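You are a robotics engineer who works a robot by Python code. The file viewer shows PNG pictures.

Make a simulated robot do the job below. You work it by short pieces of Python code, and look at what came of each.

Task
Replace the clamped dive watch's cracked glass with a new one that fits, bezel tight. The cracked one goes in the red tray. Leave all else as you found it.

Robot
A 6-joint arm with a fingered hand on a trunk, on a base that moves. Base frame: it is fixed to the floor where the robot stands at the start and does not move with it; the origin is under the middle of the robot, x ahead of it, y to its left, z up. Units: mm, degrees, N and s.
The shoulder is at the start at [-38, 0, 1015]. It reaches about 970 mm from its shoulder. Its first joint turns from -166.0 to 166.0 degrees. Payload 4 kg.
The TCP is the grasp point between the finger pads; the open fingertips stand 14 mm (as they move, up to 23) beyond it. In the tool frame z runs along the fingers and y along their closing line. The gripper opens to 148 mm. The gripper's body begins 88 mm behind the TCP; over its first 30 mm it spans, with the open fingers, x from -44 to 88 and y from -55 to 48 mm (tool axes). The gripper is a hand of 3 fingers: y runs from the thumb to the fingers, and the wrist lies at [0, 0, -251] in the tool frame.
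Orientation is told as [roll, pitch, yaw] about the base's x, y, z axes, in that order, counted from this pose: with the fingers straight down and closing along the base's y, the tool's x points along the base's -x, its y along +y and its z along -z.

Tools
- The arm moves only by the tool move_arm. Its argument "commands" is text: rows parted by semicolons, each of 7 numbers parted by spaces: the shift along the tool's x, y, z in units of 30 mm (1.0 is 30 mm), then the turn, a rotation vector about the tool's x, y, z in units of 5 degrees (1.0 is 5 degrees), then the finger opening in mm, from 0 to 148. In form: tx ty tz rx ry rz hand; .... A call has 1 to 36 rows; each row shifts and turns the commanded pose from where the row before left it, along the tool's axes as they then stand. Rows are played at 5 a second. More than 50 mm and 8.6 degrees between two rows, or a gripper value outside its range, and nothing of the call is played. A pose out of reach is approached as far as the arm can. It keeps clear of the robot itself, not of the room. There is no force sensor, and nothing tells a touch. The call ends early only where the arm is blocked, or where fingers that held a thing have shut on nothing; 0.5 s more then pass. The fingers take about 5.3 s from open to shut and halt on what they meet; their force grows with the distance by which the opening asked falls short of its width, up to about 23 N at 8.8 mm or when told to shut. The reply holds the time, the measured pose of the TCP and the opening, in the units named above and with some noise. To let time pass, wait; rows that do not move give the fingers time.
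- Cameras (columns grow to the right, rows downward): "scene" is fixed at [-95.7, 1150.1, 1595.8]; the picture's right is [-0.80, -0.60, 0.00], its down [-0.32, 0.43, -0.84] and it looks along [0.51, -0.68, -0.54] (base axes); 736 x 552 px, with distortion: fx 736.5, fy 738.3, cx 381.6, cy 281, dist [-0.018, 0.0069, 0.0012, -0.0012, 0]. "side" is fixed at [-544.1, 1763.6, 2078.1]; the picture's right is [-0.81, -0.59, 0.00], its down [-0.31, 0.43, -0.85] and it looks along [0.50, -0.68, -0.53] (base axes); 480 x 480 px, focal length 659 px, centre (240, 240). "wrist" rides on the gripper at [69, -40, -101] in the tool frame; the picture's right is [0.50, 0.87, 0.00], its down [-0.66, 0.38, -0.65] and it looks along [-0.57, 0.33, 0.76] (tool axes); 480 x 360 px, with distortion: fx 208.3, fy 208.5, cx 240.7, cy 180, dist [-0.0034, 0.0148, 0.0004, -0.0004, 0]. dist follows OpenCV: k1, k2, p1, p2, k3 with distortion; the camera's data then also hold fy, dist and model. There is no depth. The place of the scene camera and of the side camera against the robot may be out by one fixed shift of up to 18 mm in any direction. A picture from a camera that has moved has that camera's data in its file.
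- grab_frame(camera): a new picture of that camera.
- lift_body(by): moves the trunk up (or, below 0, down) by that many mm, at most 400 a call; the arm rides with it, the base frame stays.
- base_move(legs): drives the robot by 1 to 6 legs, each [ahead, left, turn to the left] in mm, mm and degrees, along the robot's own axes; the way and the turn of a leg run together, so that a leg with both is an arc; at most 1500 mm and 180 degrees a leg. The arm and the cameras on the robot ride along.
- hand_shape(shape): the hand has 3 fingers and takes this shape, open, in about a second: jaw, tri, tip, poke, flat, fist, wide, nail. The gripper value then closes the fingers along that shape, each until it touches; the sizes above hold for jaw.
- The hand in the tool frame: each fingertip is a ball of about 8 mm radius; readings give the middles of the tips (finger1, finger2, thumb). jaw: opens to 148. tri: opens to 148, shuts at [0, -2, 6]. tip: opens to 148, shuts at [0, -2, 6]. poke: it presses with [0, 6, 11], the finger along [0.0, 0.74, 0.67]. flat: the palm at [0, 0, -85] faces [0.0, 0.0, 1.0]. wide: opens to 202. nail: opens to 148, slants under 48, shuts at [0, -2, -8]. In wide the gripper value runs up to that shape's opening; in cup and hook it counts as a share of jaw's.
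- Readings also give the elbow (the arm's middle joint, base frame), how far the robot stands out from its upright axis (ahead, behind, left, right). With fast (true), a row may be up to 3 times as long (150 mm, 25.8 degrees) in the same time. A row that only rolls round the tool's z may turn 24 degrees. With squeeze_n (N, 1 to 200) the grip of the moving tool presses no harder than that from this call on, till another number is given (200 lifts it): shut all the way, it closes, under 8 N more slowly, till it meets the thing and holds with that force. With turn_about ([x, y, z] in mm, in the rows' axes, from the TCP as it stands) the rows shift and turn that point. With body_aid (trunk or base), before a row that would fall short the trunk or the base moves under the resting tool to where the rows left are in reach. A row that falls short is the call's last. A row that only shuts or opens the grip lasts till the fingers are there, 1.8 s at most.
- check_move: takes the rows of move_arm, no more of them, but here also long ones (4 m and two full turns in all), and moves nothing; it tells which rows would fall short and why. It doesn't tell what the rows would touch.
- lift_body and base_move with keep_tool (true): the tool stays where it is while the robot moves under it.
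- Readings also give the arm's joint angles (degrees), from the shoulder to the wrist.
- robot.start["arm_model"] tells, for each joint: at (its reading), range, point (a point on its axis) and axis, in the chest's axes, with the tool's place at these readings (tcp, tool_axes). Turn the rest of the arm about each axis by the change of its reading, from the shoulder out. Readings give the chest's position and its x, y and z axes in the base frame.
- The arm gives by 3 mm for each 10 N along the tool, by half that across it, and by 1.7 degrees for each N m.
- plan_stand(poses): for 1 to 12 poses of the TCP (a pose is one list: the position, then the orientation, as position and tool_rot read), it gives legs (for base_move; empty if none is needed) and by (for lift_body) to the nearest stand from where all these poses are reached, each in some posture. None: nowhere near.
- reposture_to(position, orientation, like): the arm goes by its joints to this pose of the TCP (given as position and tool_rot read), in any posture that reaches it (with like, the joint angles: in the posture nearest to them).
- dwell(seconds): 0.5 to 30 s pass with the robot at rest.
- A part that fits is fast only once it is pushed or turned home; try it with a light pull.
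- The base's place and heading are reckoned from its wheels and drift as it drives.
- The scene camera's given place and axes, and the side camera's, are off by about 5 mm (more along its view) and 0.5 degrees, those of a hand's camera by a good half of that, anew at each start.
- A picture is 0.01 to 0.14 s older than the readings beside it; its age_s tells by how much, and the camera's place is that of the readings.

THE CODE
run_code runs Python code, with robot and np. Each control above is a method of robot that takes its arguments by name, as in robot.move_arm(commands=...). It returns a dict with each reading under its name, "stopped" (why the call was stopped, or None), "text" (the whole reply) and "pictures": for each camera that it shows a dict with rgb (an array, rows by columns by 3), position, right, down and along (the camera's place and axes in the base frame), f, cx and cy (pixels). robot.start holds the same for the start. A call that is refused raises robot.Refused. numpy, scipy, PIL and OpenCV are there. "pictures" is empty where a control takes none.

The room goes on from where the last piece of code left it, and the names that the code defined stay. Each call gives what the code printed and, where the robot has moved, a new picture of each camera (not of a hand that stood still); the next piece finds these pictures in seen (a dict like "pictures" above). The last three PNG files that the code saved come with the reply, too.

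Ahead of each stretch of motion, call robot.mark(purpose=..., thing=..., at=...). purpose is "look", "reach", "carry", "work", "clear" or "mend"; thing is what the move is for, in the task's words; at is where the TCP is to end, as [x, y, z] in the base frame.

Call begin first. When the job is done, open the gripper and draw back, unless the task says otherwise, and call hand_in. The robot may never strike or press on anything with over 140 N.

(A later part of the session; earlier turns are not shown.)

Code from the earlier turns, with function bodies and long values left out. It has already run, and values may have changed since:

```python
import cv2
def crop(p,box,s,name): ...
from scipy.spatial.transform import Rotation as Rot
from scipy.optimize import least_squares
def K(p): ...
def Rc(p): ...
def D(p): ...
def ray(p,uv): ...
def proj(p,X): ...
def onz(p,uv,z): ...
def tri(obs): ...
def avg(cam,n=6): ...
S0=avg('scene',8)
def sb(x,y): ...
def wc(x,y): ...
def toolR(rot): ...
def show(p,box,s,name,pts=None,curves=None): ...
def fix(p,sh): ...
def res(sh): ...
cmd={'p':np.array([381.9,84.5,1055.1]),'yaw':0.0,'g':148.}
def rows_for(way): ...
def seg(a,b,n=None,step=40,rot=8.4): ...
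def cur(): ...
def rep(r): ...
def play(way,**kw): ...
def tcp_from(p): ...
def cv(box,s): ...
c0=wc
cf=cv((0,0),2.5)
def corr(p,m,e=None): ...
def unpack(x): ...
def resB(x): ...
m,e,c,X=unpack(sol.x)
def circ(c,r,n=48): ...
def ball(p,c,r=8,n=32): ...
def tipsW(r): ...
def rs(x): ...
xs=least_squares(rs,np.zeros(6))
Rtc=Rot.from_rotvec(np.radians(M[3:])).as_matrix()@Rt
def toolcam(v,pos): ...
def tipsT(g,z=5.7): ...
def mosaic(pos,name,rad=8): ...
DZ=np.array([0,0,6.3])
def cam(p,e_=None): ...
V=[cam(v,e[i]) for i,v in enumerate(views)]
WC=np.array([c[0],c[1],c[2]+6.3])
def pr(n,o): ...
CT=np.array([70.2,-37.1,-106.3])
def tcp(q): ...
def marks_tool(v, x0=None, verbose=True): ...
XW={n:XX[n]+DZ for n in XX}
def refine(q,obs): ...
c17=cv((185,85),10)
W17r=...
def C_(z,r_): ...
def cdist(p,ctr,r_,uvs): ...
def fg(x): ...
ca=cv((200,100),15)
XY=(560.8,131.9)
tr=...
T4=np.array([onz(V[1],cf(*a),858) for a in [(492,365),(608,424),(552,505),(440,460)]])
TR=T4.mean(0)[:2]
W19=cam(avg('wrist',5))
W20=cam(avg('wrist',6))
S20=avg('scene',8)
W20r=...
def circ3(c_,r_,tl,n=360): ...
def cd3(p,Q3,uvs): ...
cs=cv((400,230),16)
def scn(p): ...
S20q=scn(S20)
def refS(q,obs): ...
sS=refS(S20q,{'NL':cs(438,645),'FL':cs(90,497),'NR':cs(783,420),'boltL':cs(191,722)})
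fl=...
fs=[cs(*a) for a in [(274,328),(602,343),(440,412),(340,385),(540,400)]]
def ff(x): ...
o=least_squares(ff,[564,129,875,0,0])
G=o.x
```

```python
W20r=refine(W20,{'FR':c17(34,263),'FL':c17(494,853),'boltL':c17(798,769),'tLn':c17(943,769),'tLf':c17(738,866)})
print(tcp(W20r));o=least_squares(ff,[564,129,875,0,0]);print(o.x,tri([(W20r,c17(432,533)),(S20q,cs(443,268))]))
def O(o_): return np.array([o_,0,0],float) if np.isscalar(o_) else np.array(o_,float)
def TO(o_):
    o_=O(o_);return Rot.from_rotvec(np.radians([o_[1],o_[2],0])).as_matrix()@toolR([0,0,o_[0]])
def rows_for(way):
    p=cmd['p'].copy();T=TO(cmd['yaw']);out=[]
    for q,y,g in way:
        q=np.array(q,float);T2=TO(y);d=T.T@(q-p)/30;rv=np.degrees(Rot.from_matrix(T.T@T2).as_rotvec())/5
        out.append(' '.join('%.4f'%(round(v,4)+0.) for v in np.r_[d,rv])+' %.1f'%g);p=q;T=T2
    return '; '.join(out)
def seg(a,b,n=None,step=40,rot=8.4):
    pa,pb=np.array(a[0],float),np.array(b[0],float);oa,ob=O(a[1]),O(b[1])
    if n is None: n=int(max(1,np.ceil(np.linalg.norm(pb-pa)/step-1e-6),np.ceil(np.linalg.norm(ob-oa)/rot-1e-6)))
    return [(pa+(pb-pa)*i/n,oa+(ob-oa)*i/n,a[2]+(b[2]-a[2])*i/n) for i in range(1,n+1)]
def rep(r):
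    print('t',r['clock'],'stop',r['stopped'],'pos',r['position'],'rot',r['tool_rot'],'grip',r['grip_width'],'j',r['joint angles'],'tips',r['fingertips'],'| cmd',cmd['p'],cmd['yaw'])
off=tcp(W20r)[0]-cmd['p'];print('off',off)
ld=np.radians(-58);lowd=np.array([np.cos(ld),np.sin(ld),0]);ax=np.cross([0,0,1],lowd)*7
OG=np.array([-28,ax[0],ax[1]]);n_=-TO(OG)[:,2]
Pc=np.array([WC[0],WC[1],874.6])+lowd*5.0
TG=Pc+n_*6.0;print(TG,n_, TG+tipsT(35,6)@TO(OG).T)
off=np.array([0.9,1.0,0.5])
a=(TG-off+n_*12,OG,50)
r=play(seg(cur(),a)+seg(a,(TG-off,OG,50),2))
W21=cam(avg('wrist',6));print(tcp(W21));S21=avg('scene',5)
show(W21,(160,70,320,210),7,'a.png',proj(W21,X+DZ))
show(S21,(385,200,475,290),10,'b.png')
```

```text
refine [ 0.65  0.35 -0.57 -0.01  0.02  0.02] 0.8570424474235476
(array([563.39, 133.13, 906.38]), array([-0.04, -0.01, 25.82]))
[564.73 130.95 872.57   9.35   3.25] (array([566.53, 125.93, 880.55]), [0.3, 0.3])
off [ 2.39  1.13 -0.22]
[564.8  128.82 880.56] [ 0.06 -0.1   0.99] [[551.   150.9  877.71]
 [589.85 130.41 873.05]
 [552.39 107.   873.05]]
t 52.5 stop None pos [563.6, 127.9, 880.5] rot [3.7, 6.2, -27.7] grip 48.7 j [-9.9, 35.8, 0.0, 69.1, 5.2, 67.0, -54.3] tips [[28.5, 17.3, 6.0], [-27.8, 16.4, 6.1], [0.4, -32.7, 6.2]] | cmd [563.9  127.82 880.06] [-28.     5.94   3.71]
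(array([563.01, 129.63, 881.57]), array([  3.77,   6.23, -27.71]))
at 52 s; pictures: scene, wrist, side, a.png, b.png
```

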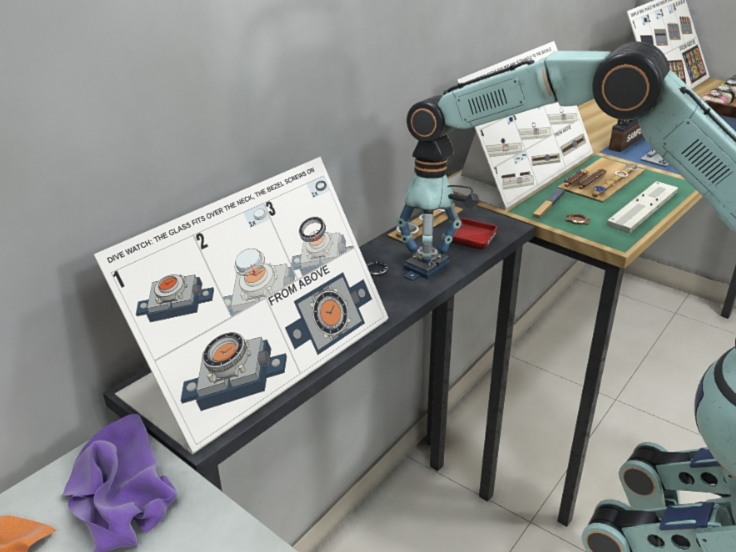

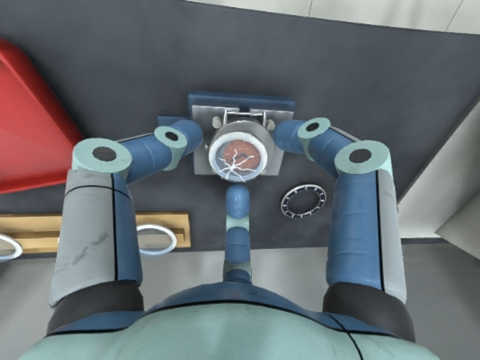

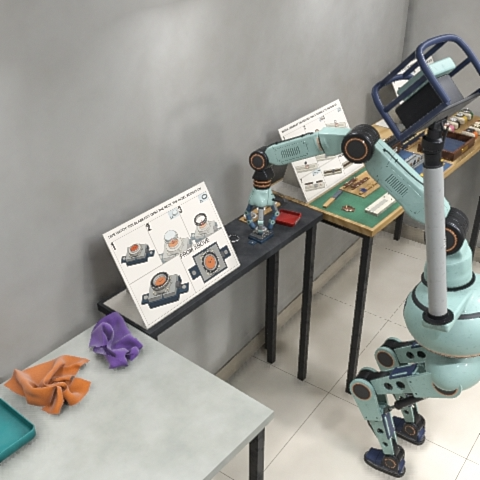

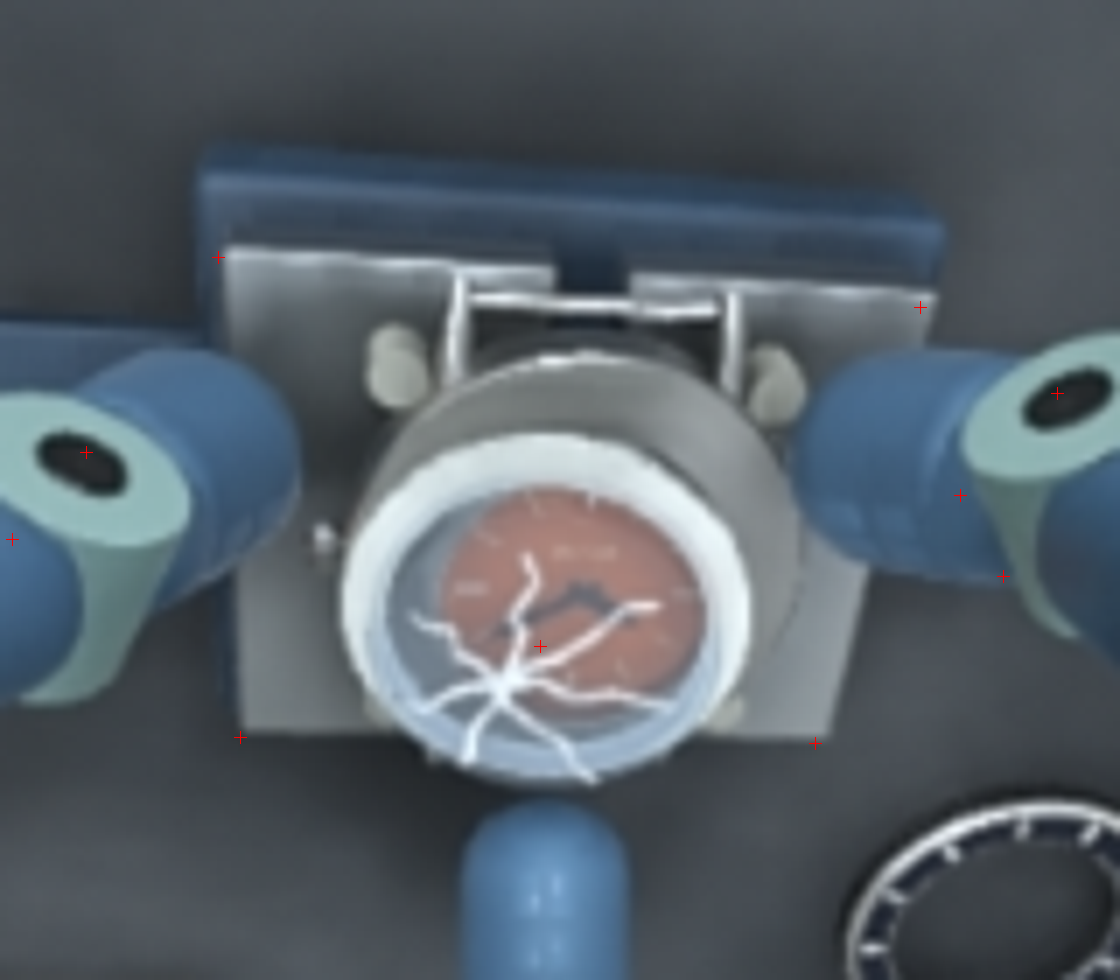

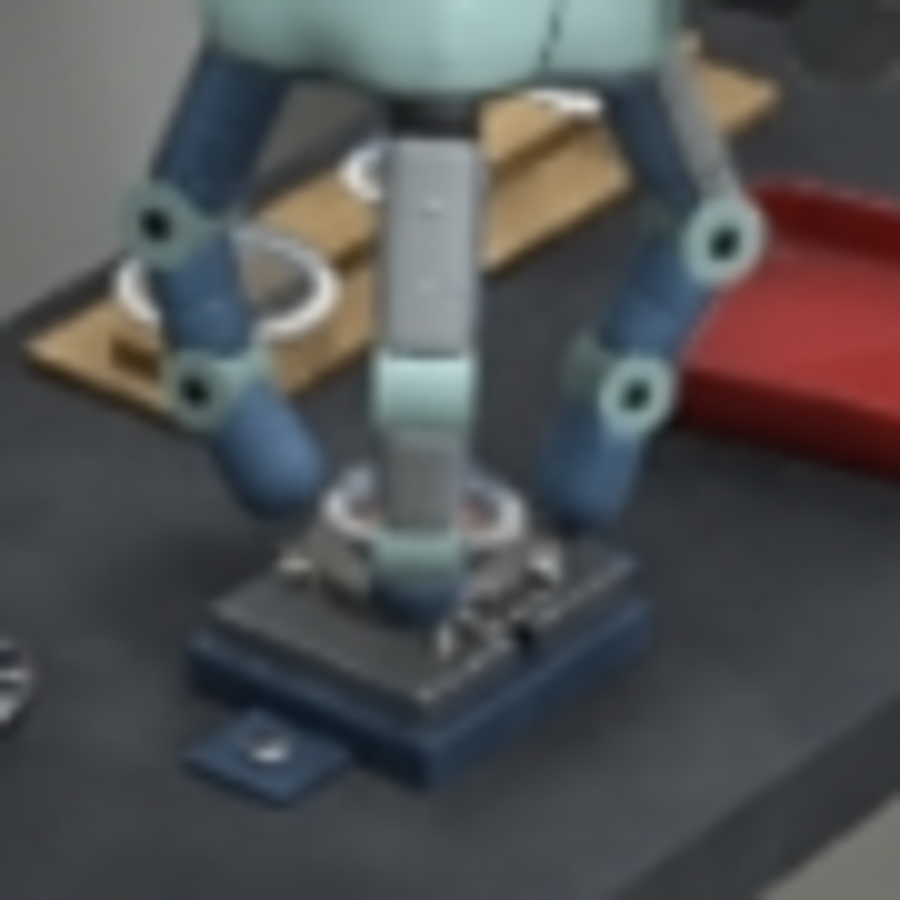

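```python
c21=cv((160,70),7)
W21r=refine(W21,{'NR':c21(224,246),'NL':c21(938,292),'FR':c21(243,733),'FL':c21(830,740)});print(tcp(W21r))
fl2=[c21(*a) for a in [(341,600),(370,520),(440,462),(545,433),(650,457),(720,515),(751,605),(725,695),(375,700)]]
def ff2(x): return np.r_[cd3(W20r,circ3(x[:3],x[5],x[3:5]),fl),cd3(W21r,circ3(x[:3],x[5],x[3:5]),fl2),np.array(cd3(S20q,circ3(x[:3],x[5],x[3:5]),fs))*.7]
o=least_squares(ff2,[564,129,875,0,0,19.3]);print(o.x,o.fun.std());G=o.x
Tn=Rc(W21r).T@Rtc;print('flange in tool',Tn.T@(G[:3]-tcp(W21r)[0]))
print('balls',tcp(W21r)[0]+tipsT(35,6)@Tn.T)
cs2=[c21(*a) for a in [(570,353),(450,385),(385,450),(720,400),(802,540),(775,650)]]
cs1=[ca(*a) for a in [(560,150),(117,560),(997,540),(900,790)]]
o=least_squares(lambda x:np.r_[cd3(W21r,circ3([*WC[:2],x[0]],x[1],[0,0]),cs2),cd3(W17r,circ3([*WC[:2],x[0]],x[1],[0,0]),cs1)],[869,22]);print('case',o.x,o.fun)
```

```text
refine [ 1.63 -0.63 -1.56  0.03  0.08 -0.05] 2.032019714916966
(array([564.7 , 128.83, 880.03]), array([  3.76,   6.2 , -27.8 ]))
[564.17 130.43 873.73   6.52   0.98  19.08] 0.2909840795502578
flange in tool [0.52 0.75 6.46]
balls [[550.9  150.93 877.29]
 [589.75 130.45 872.52]
 [552.28 107.05 872.42]]
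case [869.19  22.02] [-0.02 -0.9  -0.18  1.1   0.28 -0.46  0.11 -0.26  0.12  0.12]
at 52 s; pictures: none, as the robot has not moved
```

```python
p0=cmd['p'].copy()
r=play([(p0,OG,0),(p0,OG,0),(p0,OG,0)],squeeze_n=5)
W22=cam(avg('wrist',4));print(tcp(W22))
show(W22,(160,70,320,210),7,'a.png')
if 30<r['grip_width']<41:
    r=play([(p0+[0,0,z],OG,0) for z in (0.6,1.4,2.5,4,6,9,13)])
    W23=cam(avg('wrist',4));print(tcp(W23))
    show(W23,(160,70,320,210),7,'b.png')
    show(avg('scene',4),(385,200,475,290),10,'c.png')
```

```text
t 53.9 stop None pos [563.4, 127.8, 881.1] rot [3.7, 6.1, -27.7] grip 31.5 j [-9.9, 35.7, 0.0, 69.0, 5.1, 67.1, -54.3] tips [[22.5, 14.2, 6.8], [-20.8, 12.2, 6.4], [0.4, -23.5, 5.7]] | cmd [563.9  127.82 880.06] [-28.     5.94   3.71]
(array([563.92, 128.96, 882.  ]), array([  3.77,   6.  , -27.75]))
t 55.7 stop None pos [565.6, 129.0, 893.8] rot [3.7, 6.2, -27.7] grip 30.6 j [-9.9, 35.1, 0.0, 67.9, 5.1, 68.8, -54.2] tips [[21.4, 12.5, 6.0], [-20.1, 11.3, 5.8], [-0.3, -22.4, 4.5]] | cmd [563.9  127.82 893.06] [-28.     5.94   3.71]
(array([564.32, 129.95, 894.78]), array([  3.76,   6.11, -27.76]))
at 56 s; pictures: scene, wrist, side, a.png, b.png, c.png
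```

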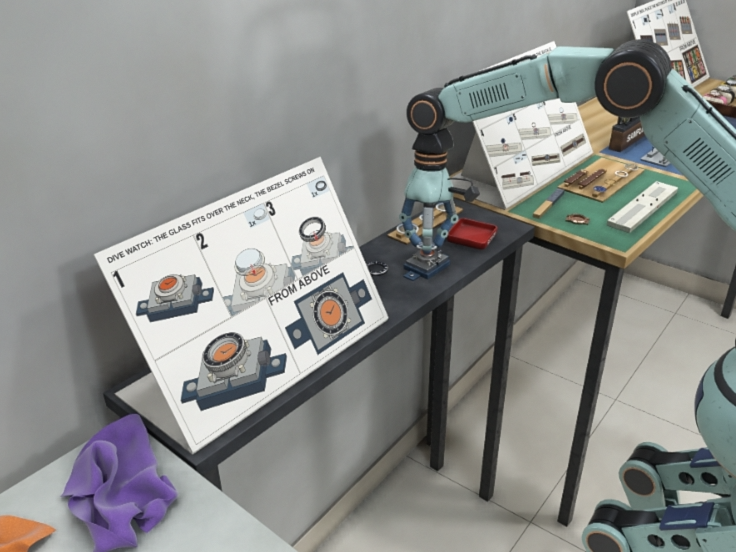

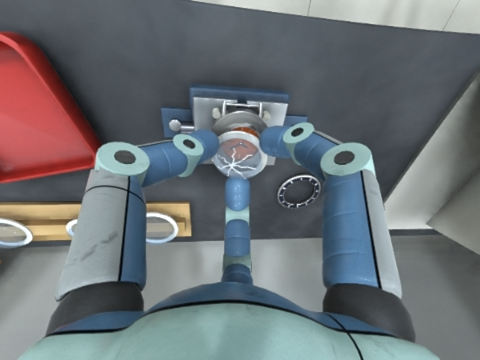

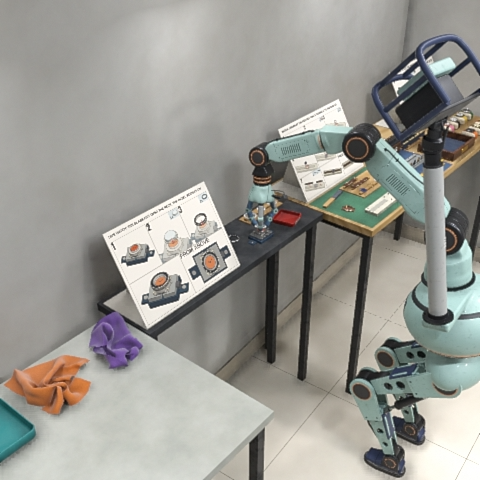

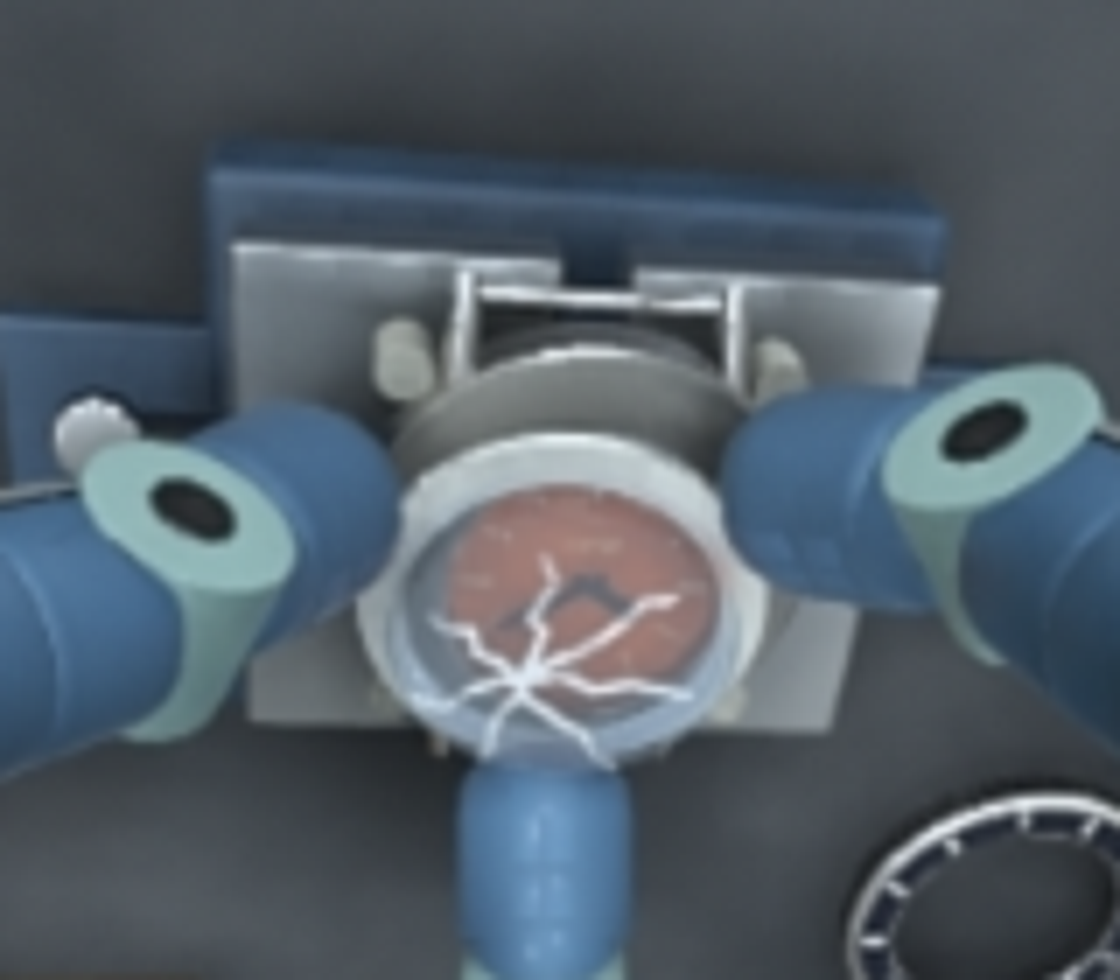

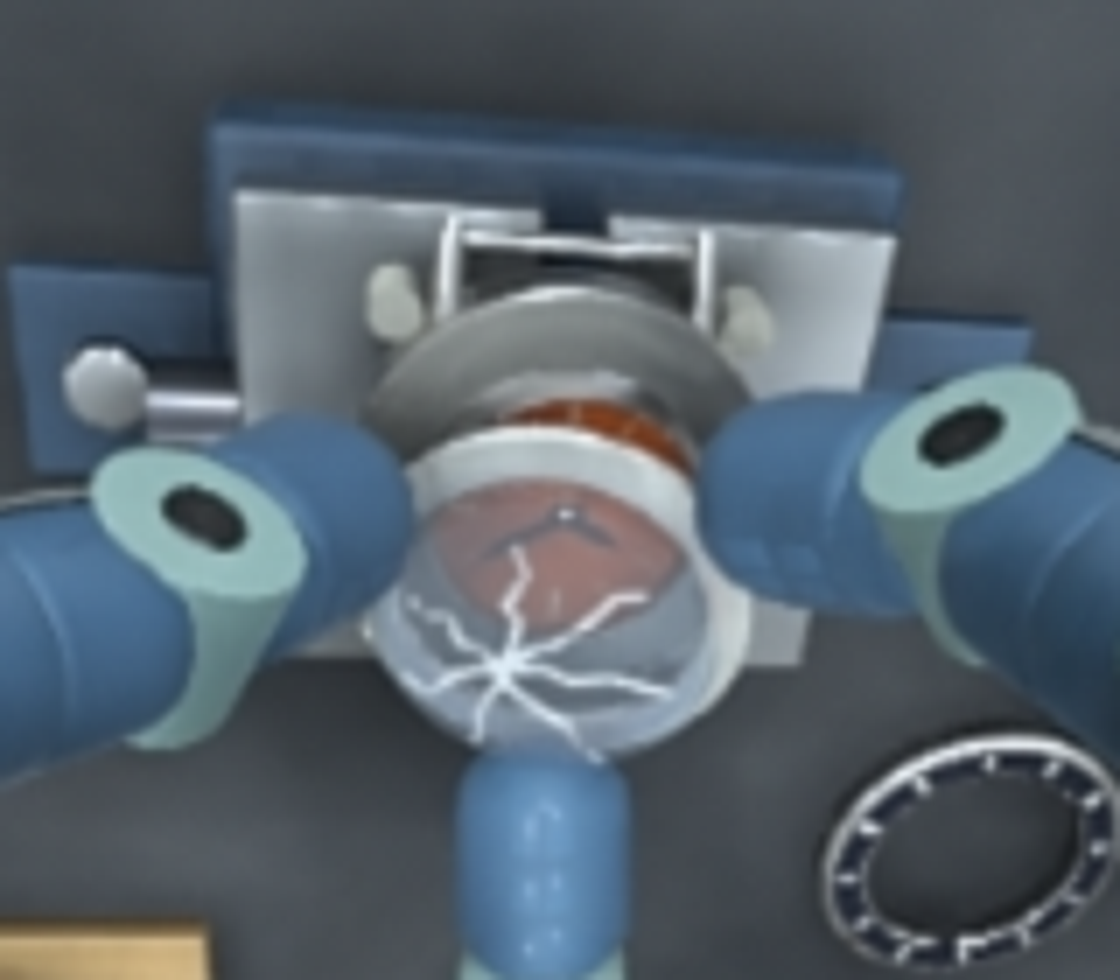

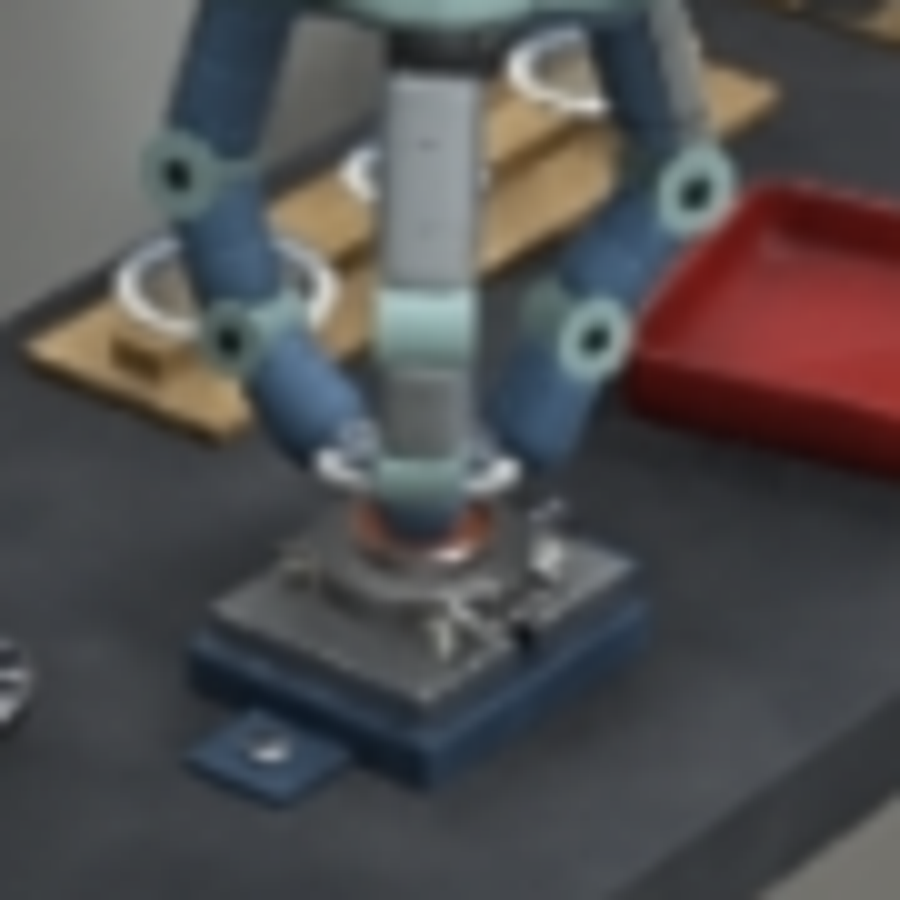

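```python
def redmask(p):
    a=p['rgb'].astype(float);return ((a[...,0]>1.7*a[...,1])&(a[...,0]>1.6*a[...,2])&(a[...,0]>45)).astype(np.uint8)
def rsq(cx_,cy_,z,ang_,hw,hh,rc=8,n=10):
    out=[]
    for k,(sx,sy) in enumerate([(1,1),(-1,1),(-1,-1),(1,-1)]):
        a=np.radians(np.linspace(0,90,n)+90*k);out.append(np.c_[sx*(hw-rc)+rc*np.cos(a),sy*(hh-rc)+rc*np.sin(a)])
    Q=np.concatenate(out);c_,s_=np.cos(np.radians(ang_)),np.sin(np.radians(ang_))
    return np.c_[cx_+Q[:,0]*c_-Q[:,1]*s_,cy_+Q[:,0]*s_+Q[:,1]*c_,np.full(len(Q),z)]
S0q=scn(S0);S0q['position']=S0q['position']+sS
dat=[]
for p,xm in ((V[1],999),(V[2],330),(S0q,999)):
    cn=max(cv2.findContours(redmask(p),cv2.RETR_EXTERNAL,cv2.CHAIN_APPROX_NONE)[0],key=lambda c_:cv2.contourArea(c_)*(np.linalg.norm(c_[:,0].mean(0)-proj(p,[552,-20,850])[0])<25))[:,0]
    dat.append((p,cn[cn[:,0]<xm][::3]))
def ft(x):
    r=[]
    for p,cn in dat:
        H=cv2.convexHull(proj(p,np.r_[rsq(x[0],x[1],x[2],x[3],x[4],x[5]),rsq(x[0],x[1],840.5,x[3],x[4]-1.5,x[5]-1.5)]).astype(np.float32))
        r+=[cv2.pointPolygonTest(H,(float(u),float(v)),True)-.5 for u,v in cn]
    return r
x0=np.array([552,-20,856,9,42,42.])
o=least_squares(lambda d:ft(x0+d-100),np.full(6,100.),diff_step=1e-3,loss='soft_l1');TRY=x0+o.x-100;print(TRY,np.std(o.fun))
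show(V[2],(260,135,365,225),9,'a.png',None,[proj(V[2],rsq(*TRY)),proj(V[2],rsq(TRY[0],TRY[1],843,TRY[3],TRY[4]-4,TRY[5]-4,5))])
```

```text
[552.17 -21.59 856.27  10.16  43.17  41.52] 0.8268592725135577
at 56 s; pictures: a.png
```

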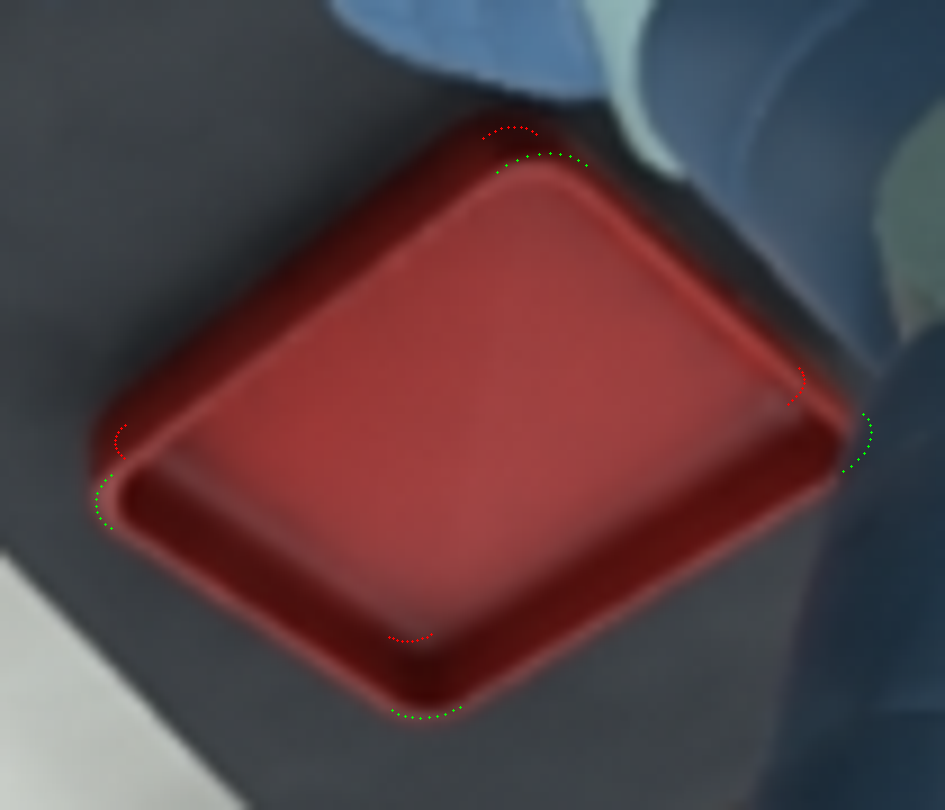

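```python
TP=(553.9,-18.4)
robot.mark(purpose='carry',thing='cracked glass',at=[*TP,860])
ps=[(563.7,124,897),(563,112,900),(562,93,901),(560.5,70,901),(559,46,900),(557,22,898),(555.3,1,894),(554.3,-12,887),(*TP,878),(*TP,869),(*TP,863),(*TP,860)]
w=[(p_,OG+(O(25)-OG)*min(1,(i+1)/8),0) for i,p_ in enumerate(ps)]
r=play(w)
W24=cam(avg('wrist',4));print(tcp(W24))
show(W24,(140,70,340,240),5.5,'a.png')
show(avg('scene',4),(420,170,520,270),9,'b.png')
```

```text
t 58.4 stop None pos [553.2, -18.1, 859.4] rot [-0.3, 0.0, 24.9] grip 31.7 j [1.7, 31.3, 0.0, 80.5, 0.0, 57.0, -116.5] tips [[21.2, 11.7, 5.1], [-20.1, 11.3, 5.8], [-0.1, -22.0, 6.1]] | cmd [553.9 -18.4 860. ] [25.  0.  0.]
(array([554.25, -17.81, 860.29]), array([-0.41, -0.01, 24.74]))
at 58 s; pictures: scene, wrist, side, a.png, b.png
```

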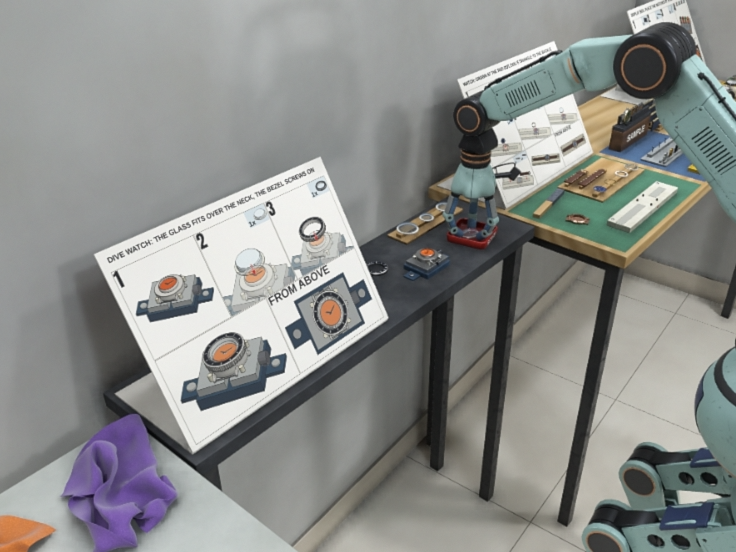

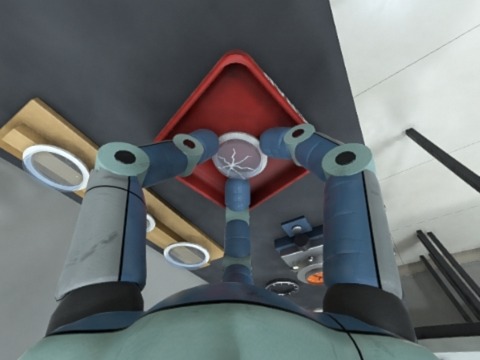

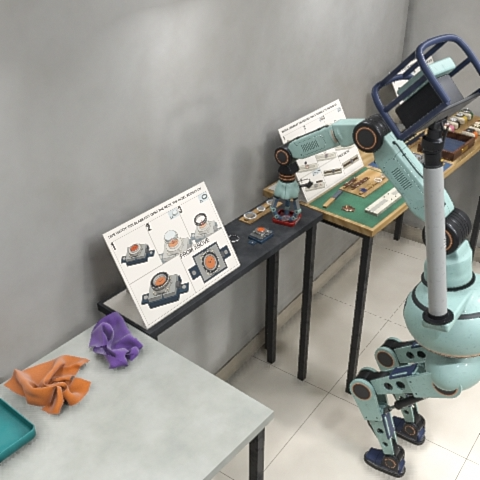

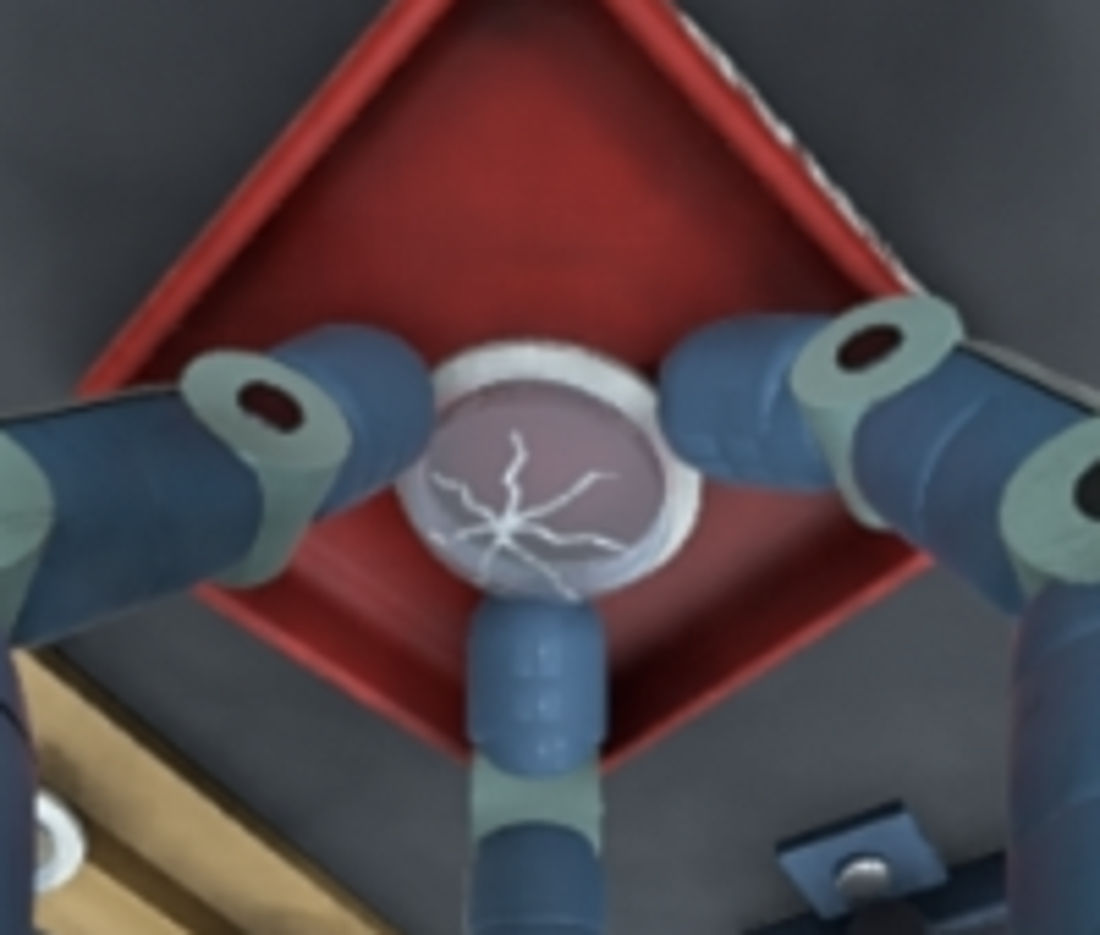

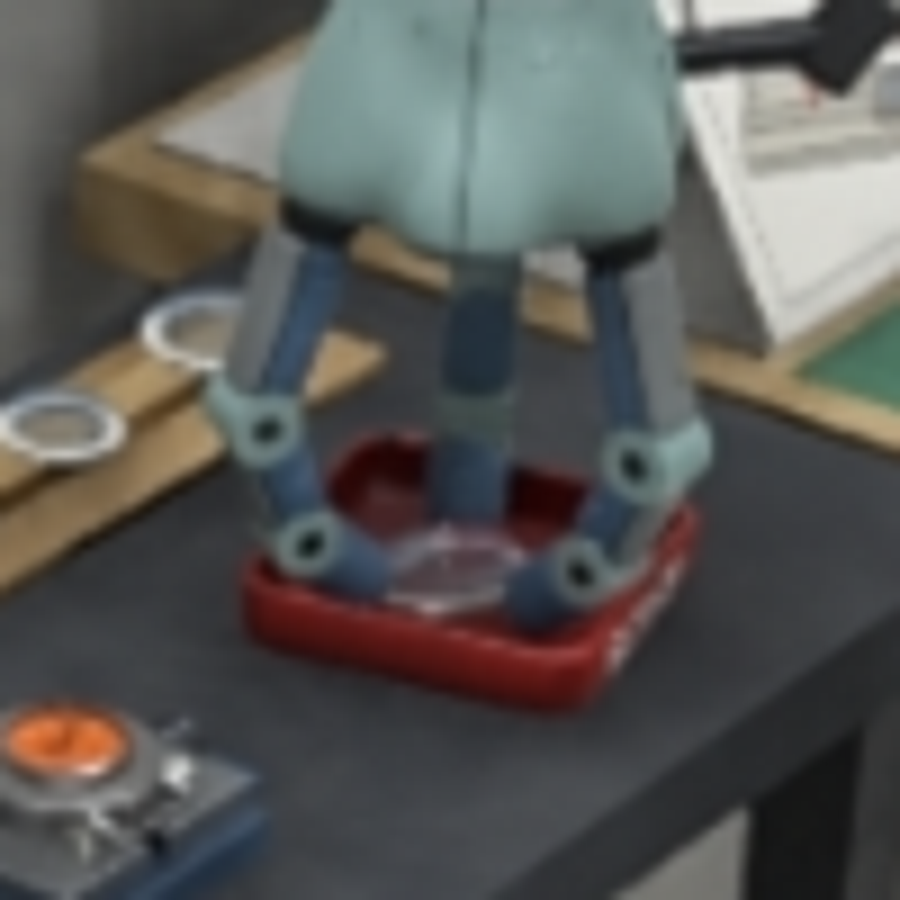

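```python
robot.mark(purpose='clear',thing='cracked glass',at=[*TP,860])
r=play([((*TP,860),25,39),((*TP,860),25,39)])
W25=cam(avg('wrist',5))
show(W25,(140,70,340,240),5,'a.png')
show(W25,(0,90,110,205),9,'b.png',None,[proj(W25,circ([658.4,-78.5,855],19.2))])
cc_=tri([(S0q,(506,208)),(V[1],cf(418,548)),(V[0],cf(58,215))]);print('card corner',cc_)
o_,d_=ray(S0q,(457,80));
for y in (cc_[0][1]-5,cc_[0][1]-15): print('card top',o_+d_*(y-o_[1])/d_[1])
print('skirting',onz(V[0],cf(560,285),0),onz(V[0],cf(700,360),0))
print(robot.check_move(commands=rows_for([((658,-79,900),25,48),((658,-79,860),25,48)]))['text'])
```

```text
t 59.6 stop None pos [553.2, -18.0, 859.5] rot [-0.3, 0.0, 24.9] grip 38.5 j [1.7, 31.3, 0.0, 80.5, 0.0, 57.0, -116.5] tips [[24.4, 13.6, 6.4], [-23.6, 13.4, 6.7], [-0.4, -27.6, 6.4]] | cmd [553.9 -18.4 860. ] 25
card corner (array([ 554.81, -174.27,  842.35]), [3.0, 2.6, 0.4])
card top [ 702.47 -179.27 1097.52]
card top [ 708.48 -189.27 1093.81]
skirting [797.65 211.83   0.  ] [795.74 613.53   0.  ]
every row is in reach
fingertips at the last pose, as now bent (base frame): [[630.0, -76.0, 854.0], [674.0, -57.0, 854.0], [669.0, -103.0, 854.0]]
at 60 s; pictures: scene, wrist, side, a.png, b.png
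```

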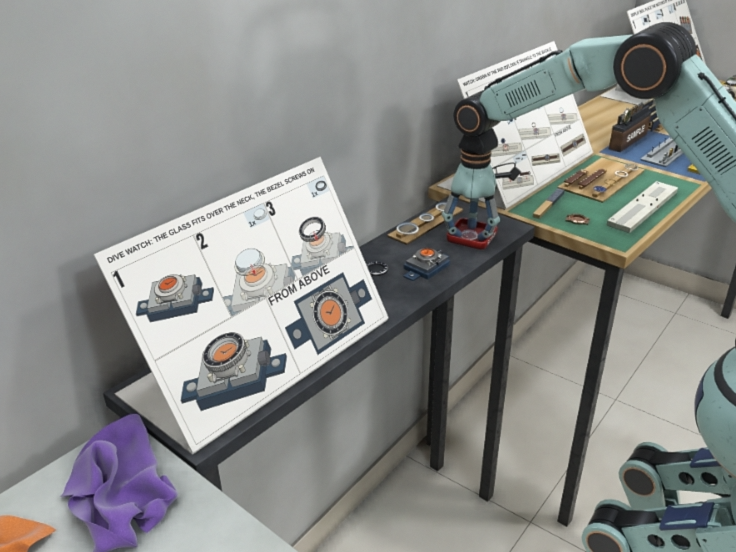

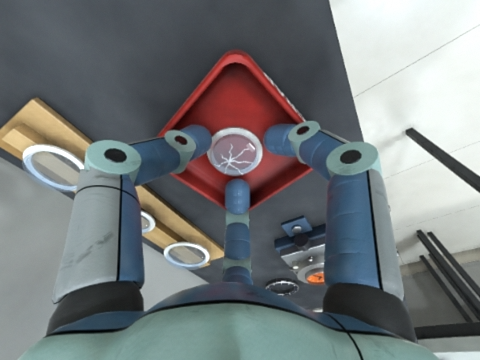

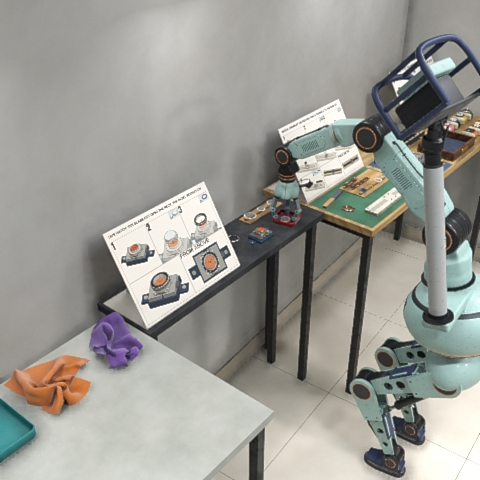

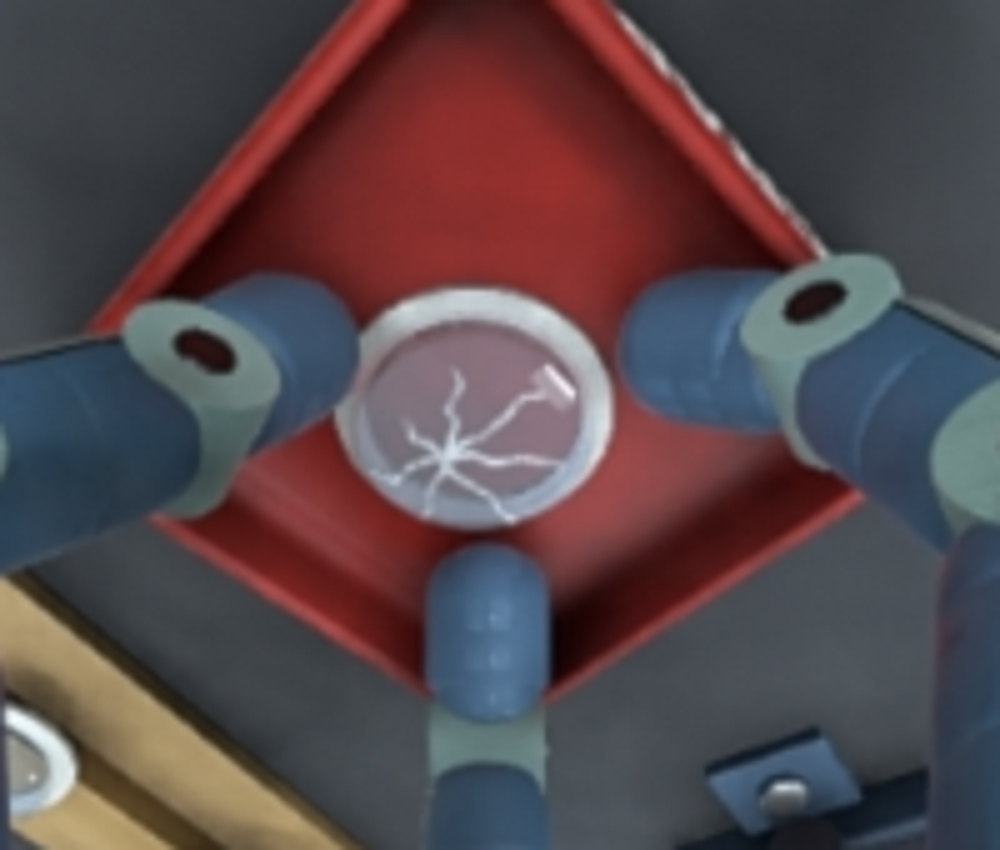

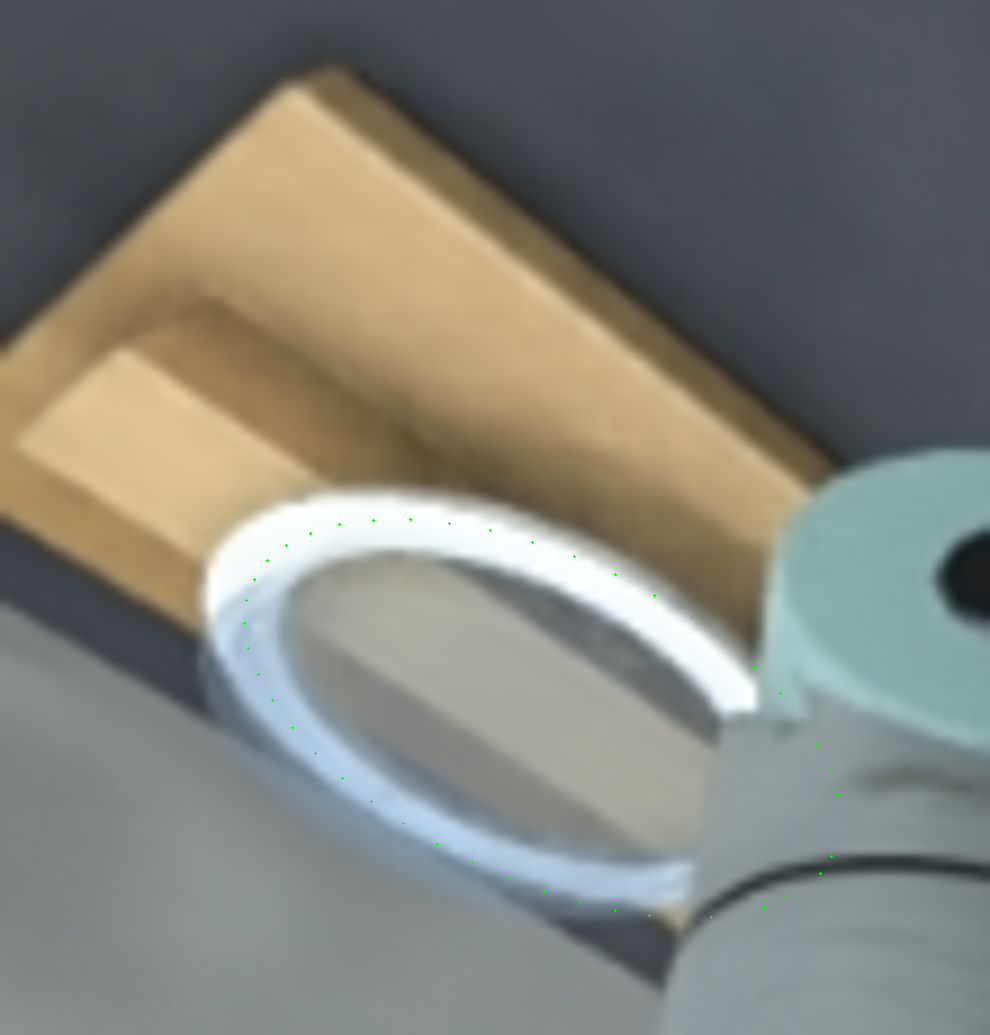

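```python
c24=cv((140,70),5.5);q=toolcam(W24,CT)
f24=[c24(*a) for a in [(535,341),(470,352),(600,352),(650,385),(702,485),(690,530),(397,480),(412,525),(650,570)]]
o=least_squares(lambda x:np.r_[cd3(q,circ3(x[:3],19.1,x[3:]),f24),x[3:]/20],[0,0,7,0,0]);print('held',o.x,o.fun.std())
c25=cv((140,70),5)
f25=[c25(*a) for a in [(475,287),(400,305),(560,312),(613,405),(590,470),(334,410),(360,475),(540,512)]]
o=least_squares(lambda x:np.r_[cd3(q,circ3(x[:3],19.1,[0,0]),f25)],[0,0,15]);print('in tray',o.x,o.fun.std())
W23r=refine(W23,{'NR':c21(236,191),'NL':c21(897,237),'FL':c21(802,665),'boltR':c21(105,388)})
for z in (872,873,874,875): print(z,'dial near edge',np.linalg.norm(onz(W23r,c21(575,400),z)[:2]-WC[:2]),'far',np.linalg.norm(onz(W23r,c21(560,624),z)[:2]-WC[:2]),'pin',onz(W23r,c21(566,514),z)[:2]-WC[:2])
print('neck foot',np.linalg.norm(onz(W23r,c21(577,368),869.2)[:2]-WC[:2]))
NG=(658.0,-81.5)
robot.mark(purpose='reach',thing='new glass',at=[*NG,865])
ps=[(*TP,867),(555,-19,880),(562,-24,893),(582,-37,900),(607,-52,902),(630,-66,900),(647,-76,896),(655,-80,891),(*NG,886)]
ys=[25,22,14,6,-2,-10,-18,-26,-34];gs=[39,39,39,44,48,48,48,48,48]
r=play(list(zip(ps,ys,gs)))
W26=cam(avg('wrist',6));print(tcp(W26))
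show(W26,(175,85,305,195),8,'a.png',None,[proj(W26,circ([658.4,-81,855],19.2))])
```

```text
held [-0.61  2.   10.64 -5.32  4.11] 0.26920774091133837
in tray [-0.85 -1.36 13.54] 0.248581517855857
refine [ 0.97 -1.02 -0.88  0.04  0.08 -0.14] 1.4827846758344285
872 dial near edge 12.29559287047012 far 12.886223114813536 pin [-0.12  0.01]
873 dial near edge 12.718636189776982 far 12.271399657003098 pin [-0.64 -0.12]
874 dial near edge 13.143239409127716 far 11.658190232124195 pin [-1.16 -0.24]
875 dial near edge 13.569256094185523 far 11.046863627485303 pin [-1.68 -0.36]
neck foot 14.387443145969634
t 61.8 stop None pos [658.3, -83.6, 886.1] rot [-0.2, 0.0, -34.5] grip 47.4 j [7.1, 53.6, 0.0, 32.7, 1.2, 82.9, -62.6] tips [[27.4, 15.1, 5.7], [-27.6, 16.1, 5.9], [0.7, -32.7, 6.4]] | cmd [658.  -81.5 886. ] -34
(array([658.64, -81.43, 886.74]), array([ -0.07,   0.06, -34.4 ]))
at 62 s; pictures: scene, wrist, side, a.png
```

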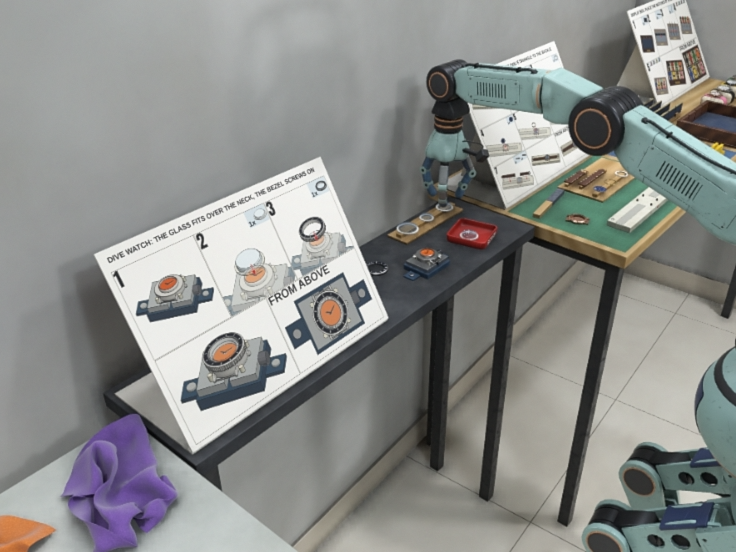

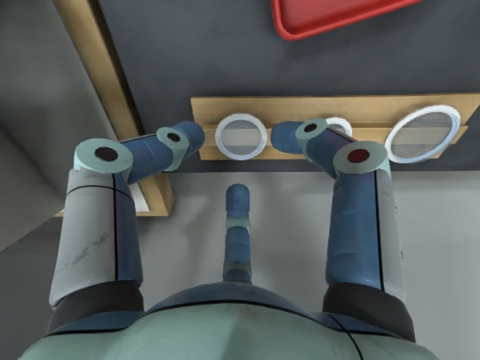

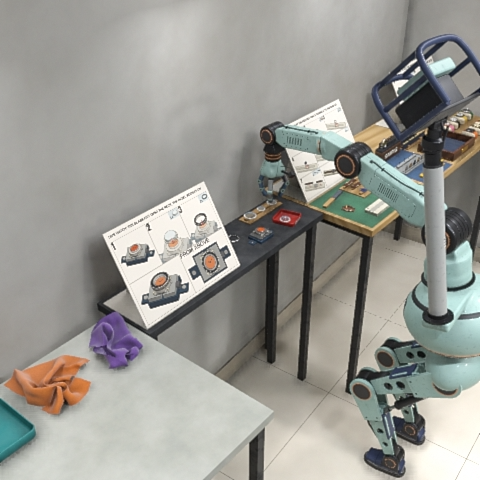

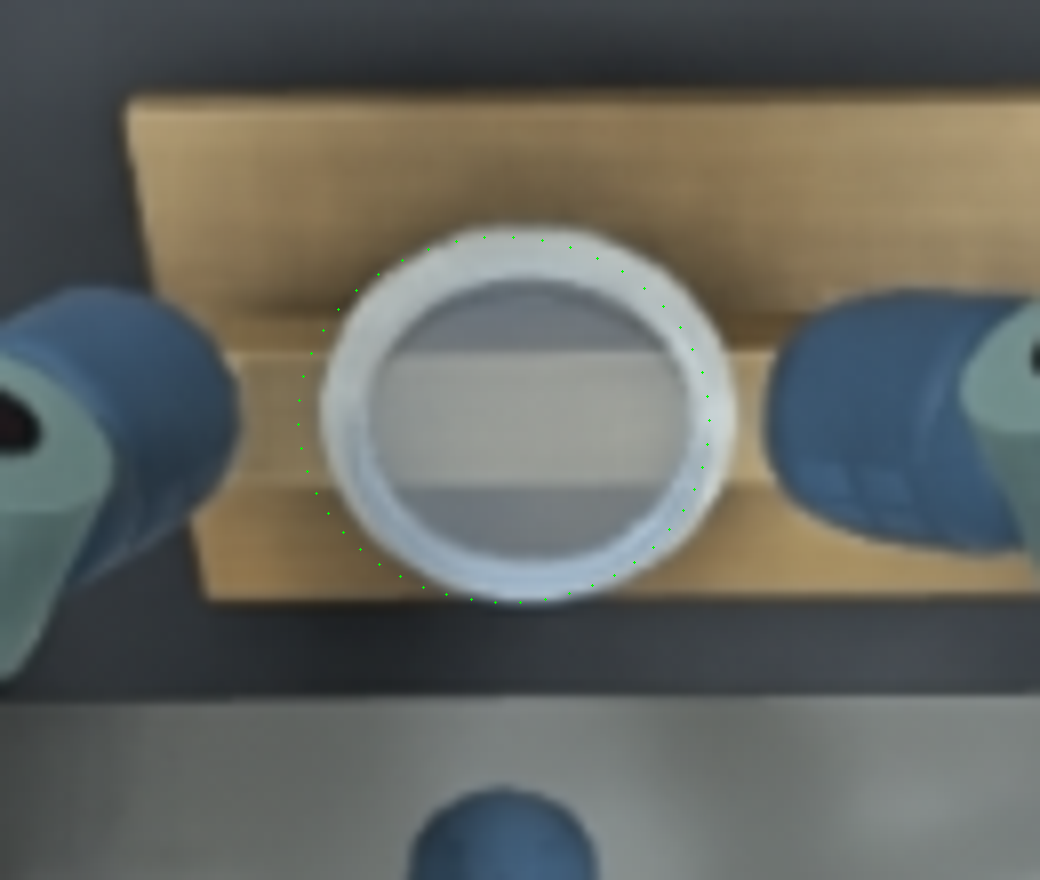

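```python
c26=cv((175,85),8);q=toolcam(W26,CT)
f26=[c26(*a) for a in [(527,222),(420,252),(350,325),(320,412),(345,505),(400,565),(640,256),(708,328),(736,412),(712,500),(655,565)]]
i26=[c26(*a) for a in [(370,412),(688,412),(525,560),(430,528),(625,528)]]
for R_ in (19.1,19.4):
    o=least_squares(lambda x:np.r_[cd3(q,circ3(x[:3],R_,[0,0]),f26),cd3(q,circ3(x[:3],x[3],[0,0]),i26)],[0,0,30,15]);print(R_,o.x,o.fun.std(),tcp(W26)[0]+Rc(W26).T@Rtc@o.x[:3])
c25b=cv((0,90),9)
f25b=[c25b(*a) for a in [(205,595),(250,520),(380,487),(520,515),(650,585),(740,665),(620,908),(440,845),(270,725)]]
o=least_squares(lambda x:np.r_[cd3(W26,circ3(x[:3],x[3],[0,0]),f26),cd3(W25,circ3(x[:3],x[3],[0,0]),f25b)],[658,-80,855,19.3]);print(o.x,o.fun.std())
print('board corner',tri([(W26,c26(127,106)),(W25,c25b(292,86))]))
print('rail edges', onz(W26,c26(520,352),853.5),onz(W26,c26(520,486),853.5),'foot',onz(W26,c26(270,314),844.4),onz(W26,c26(270,352),853.5))
```

```text
19.1 [ 3.39  1.12 29.08 14.43] 0.3455081865166604 [656.44 -78.61 857.66]
19.4 [ 2.34  1.72 31.21 14.65] 0.3455081833549246 [657.64 -78.7  855.53]
[658.37 -79.52 854.92  19.91] 0.9605629804619488
board corner (array([ 628.85, -112.55,  846.12]), [1.0, 1.0])
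rail edges [650.87 -78.91 853.5 ] [664.97 -80.05 853.5 ] foot [ 649.73 -102.9   844.4 ] [ 649.14 -101.69  853.5 ]
at 62 s; pictures: none, as the robot has not moved
```

```python
pg=cmd['p']+np.array([-0.95-1.3,2.7,-20.7]);print(pg)
r=play([(pg+[0,0,9],-33.6,48),(pg+[0,0,2],-33.6,48),(pg,-33.6,48)])
W27=cam(avg('wrist',6));print(tcp(W27))
show(W27,(175,95,305,205),8,'a.png',None,[proj(toolcam(W27,CT),circ([0,0,10.5],19.4))])
```

```text
[655.75 -78.8  865.3 ]
t 62.7 stop None pos [656.5, -77.4, 866.1] rot [-0.2, 0.0, -33.9] grip 47.4 j [6.7, 52.8, 0.0, 37.5, 1.1, 78.8, -62.9] tips [[27.4, 15.1, 5.7], [-27.6, 16.1, 5.9], [0.7, -32.7, 6.4]] | cmd [655.75 -78.8  865.3 ] -33.6
(array([656.56, -77.78, 865.39]), array([ -0.17,  -0.12, -33.97]))
at 63 s; pictures: scene, wrist, side, a.png
```

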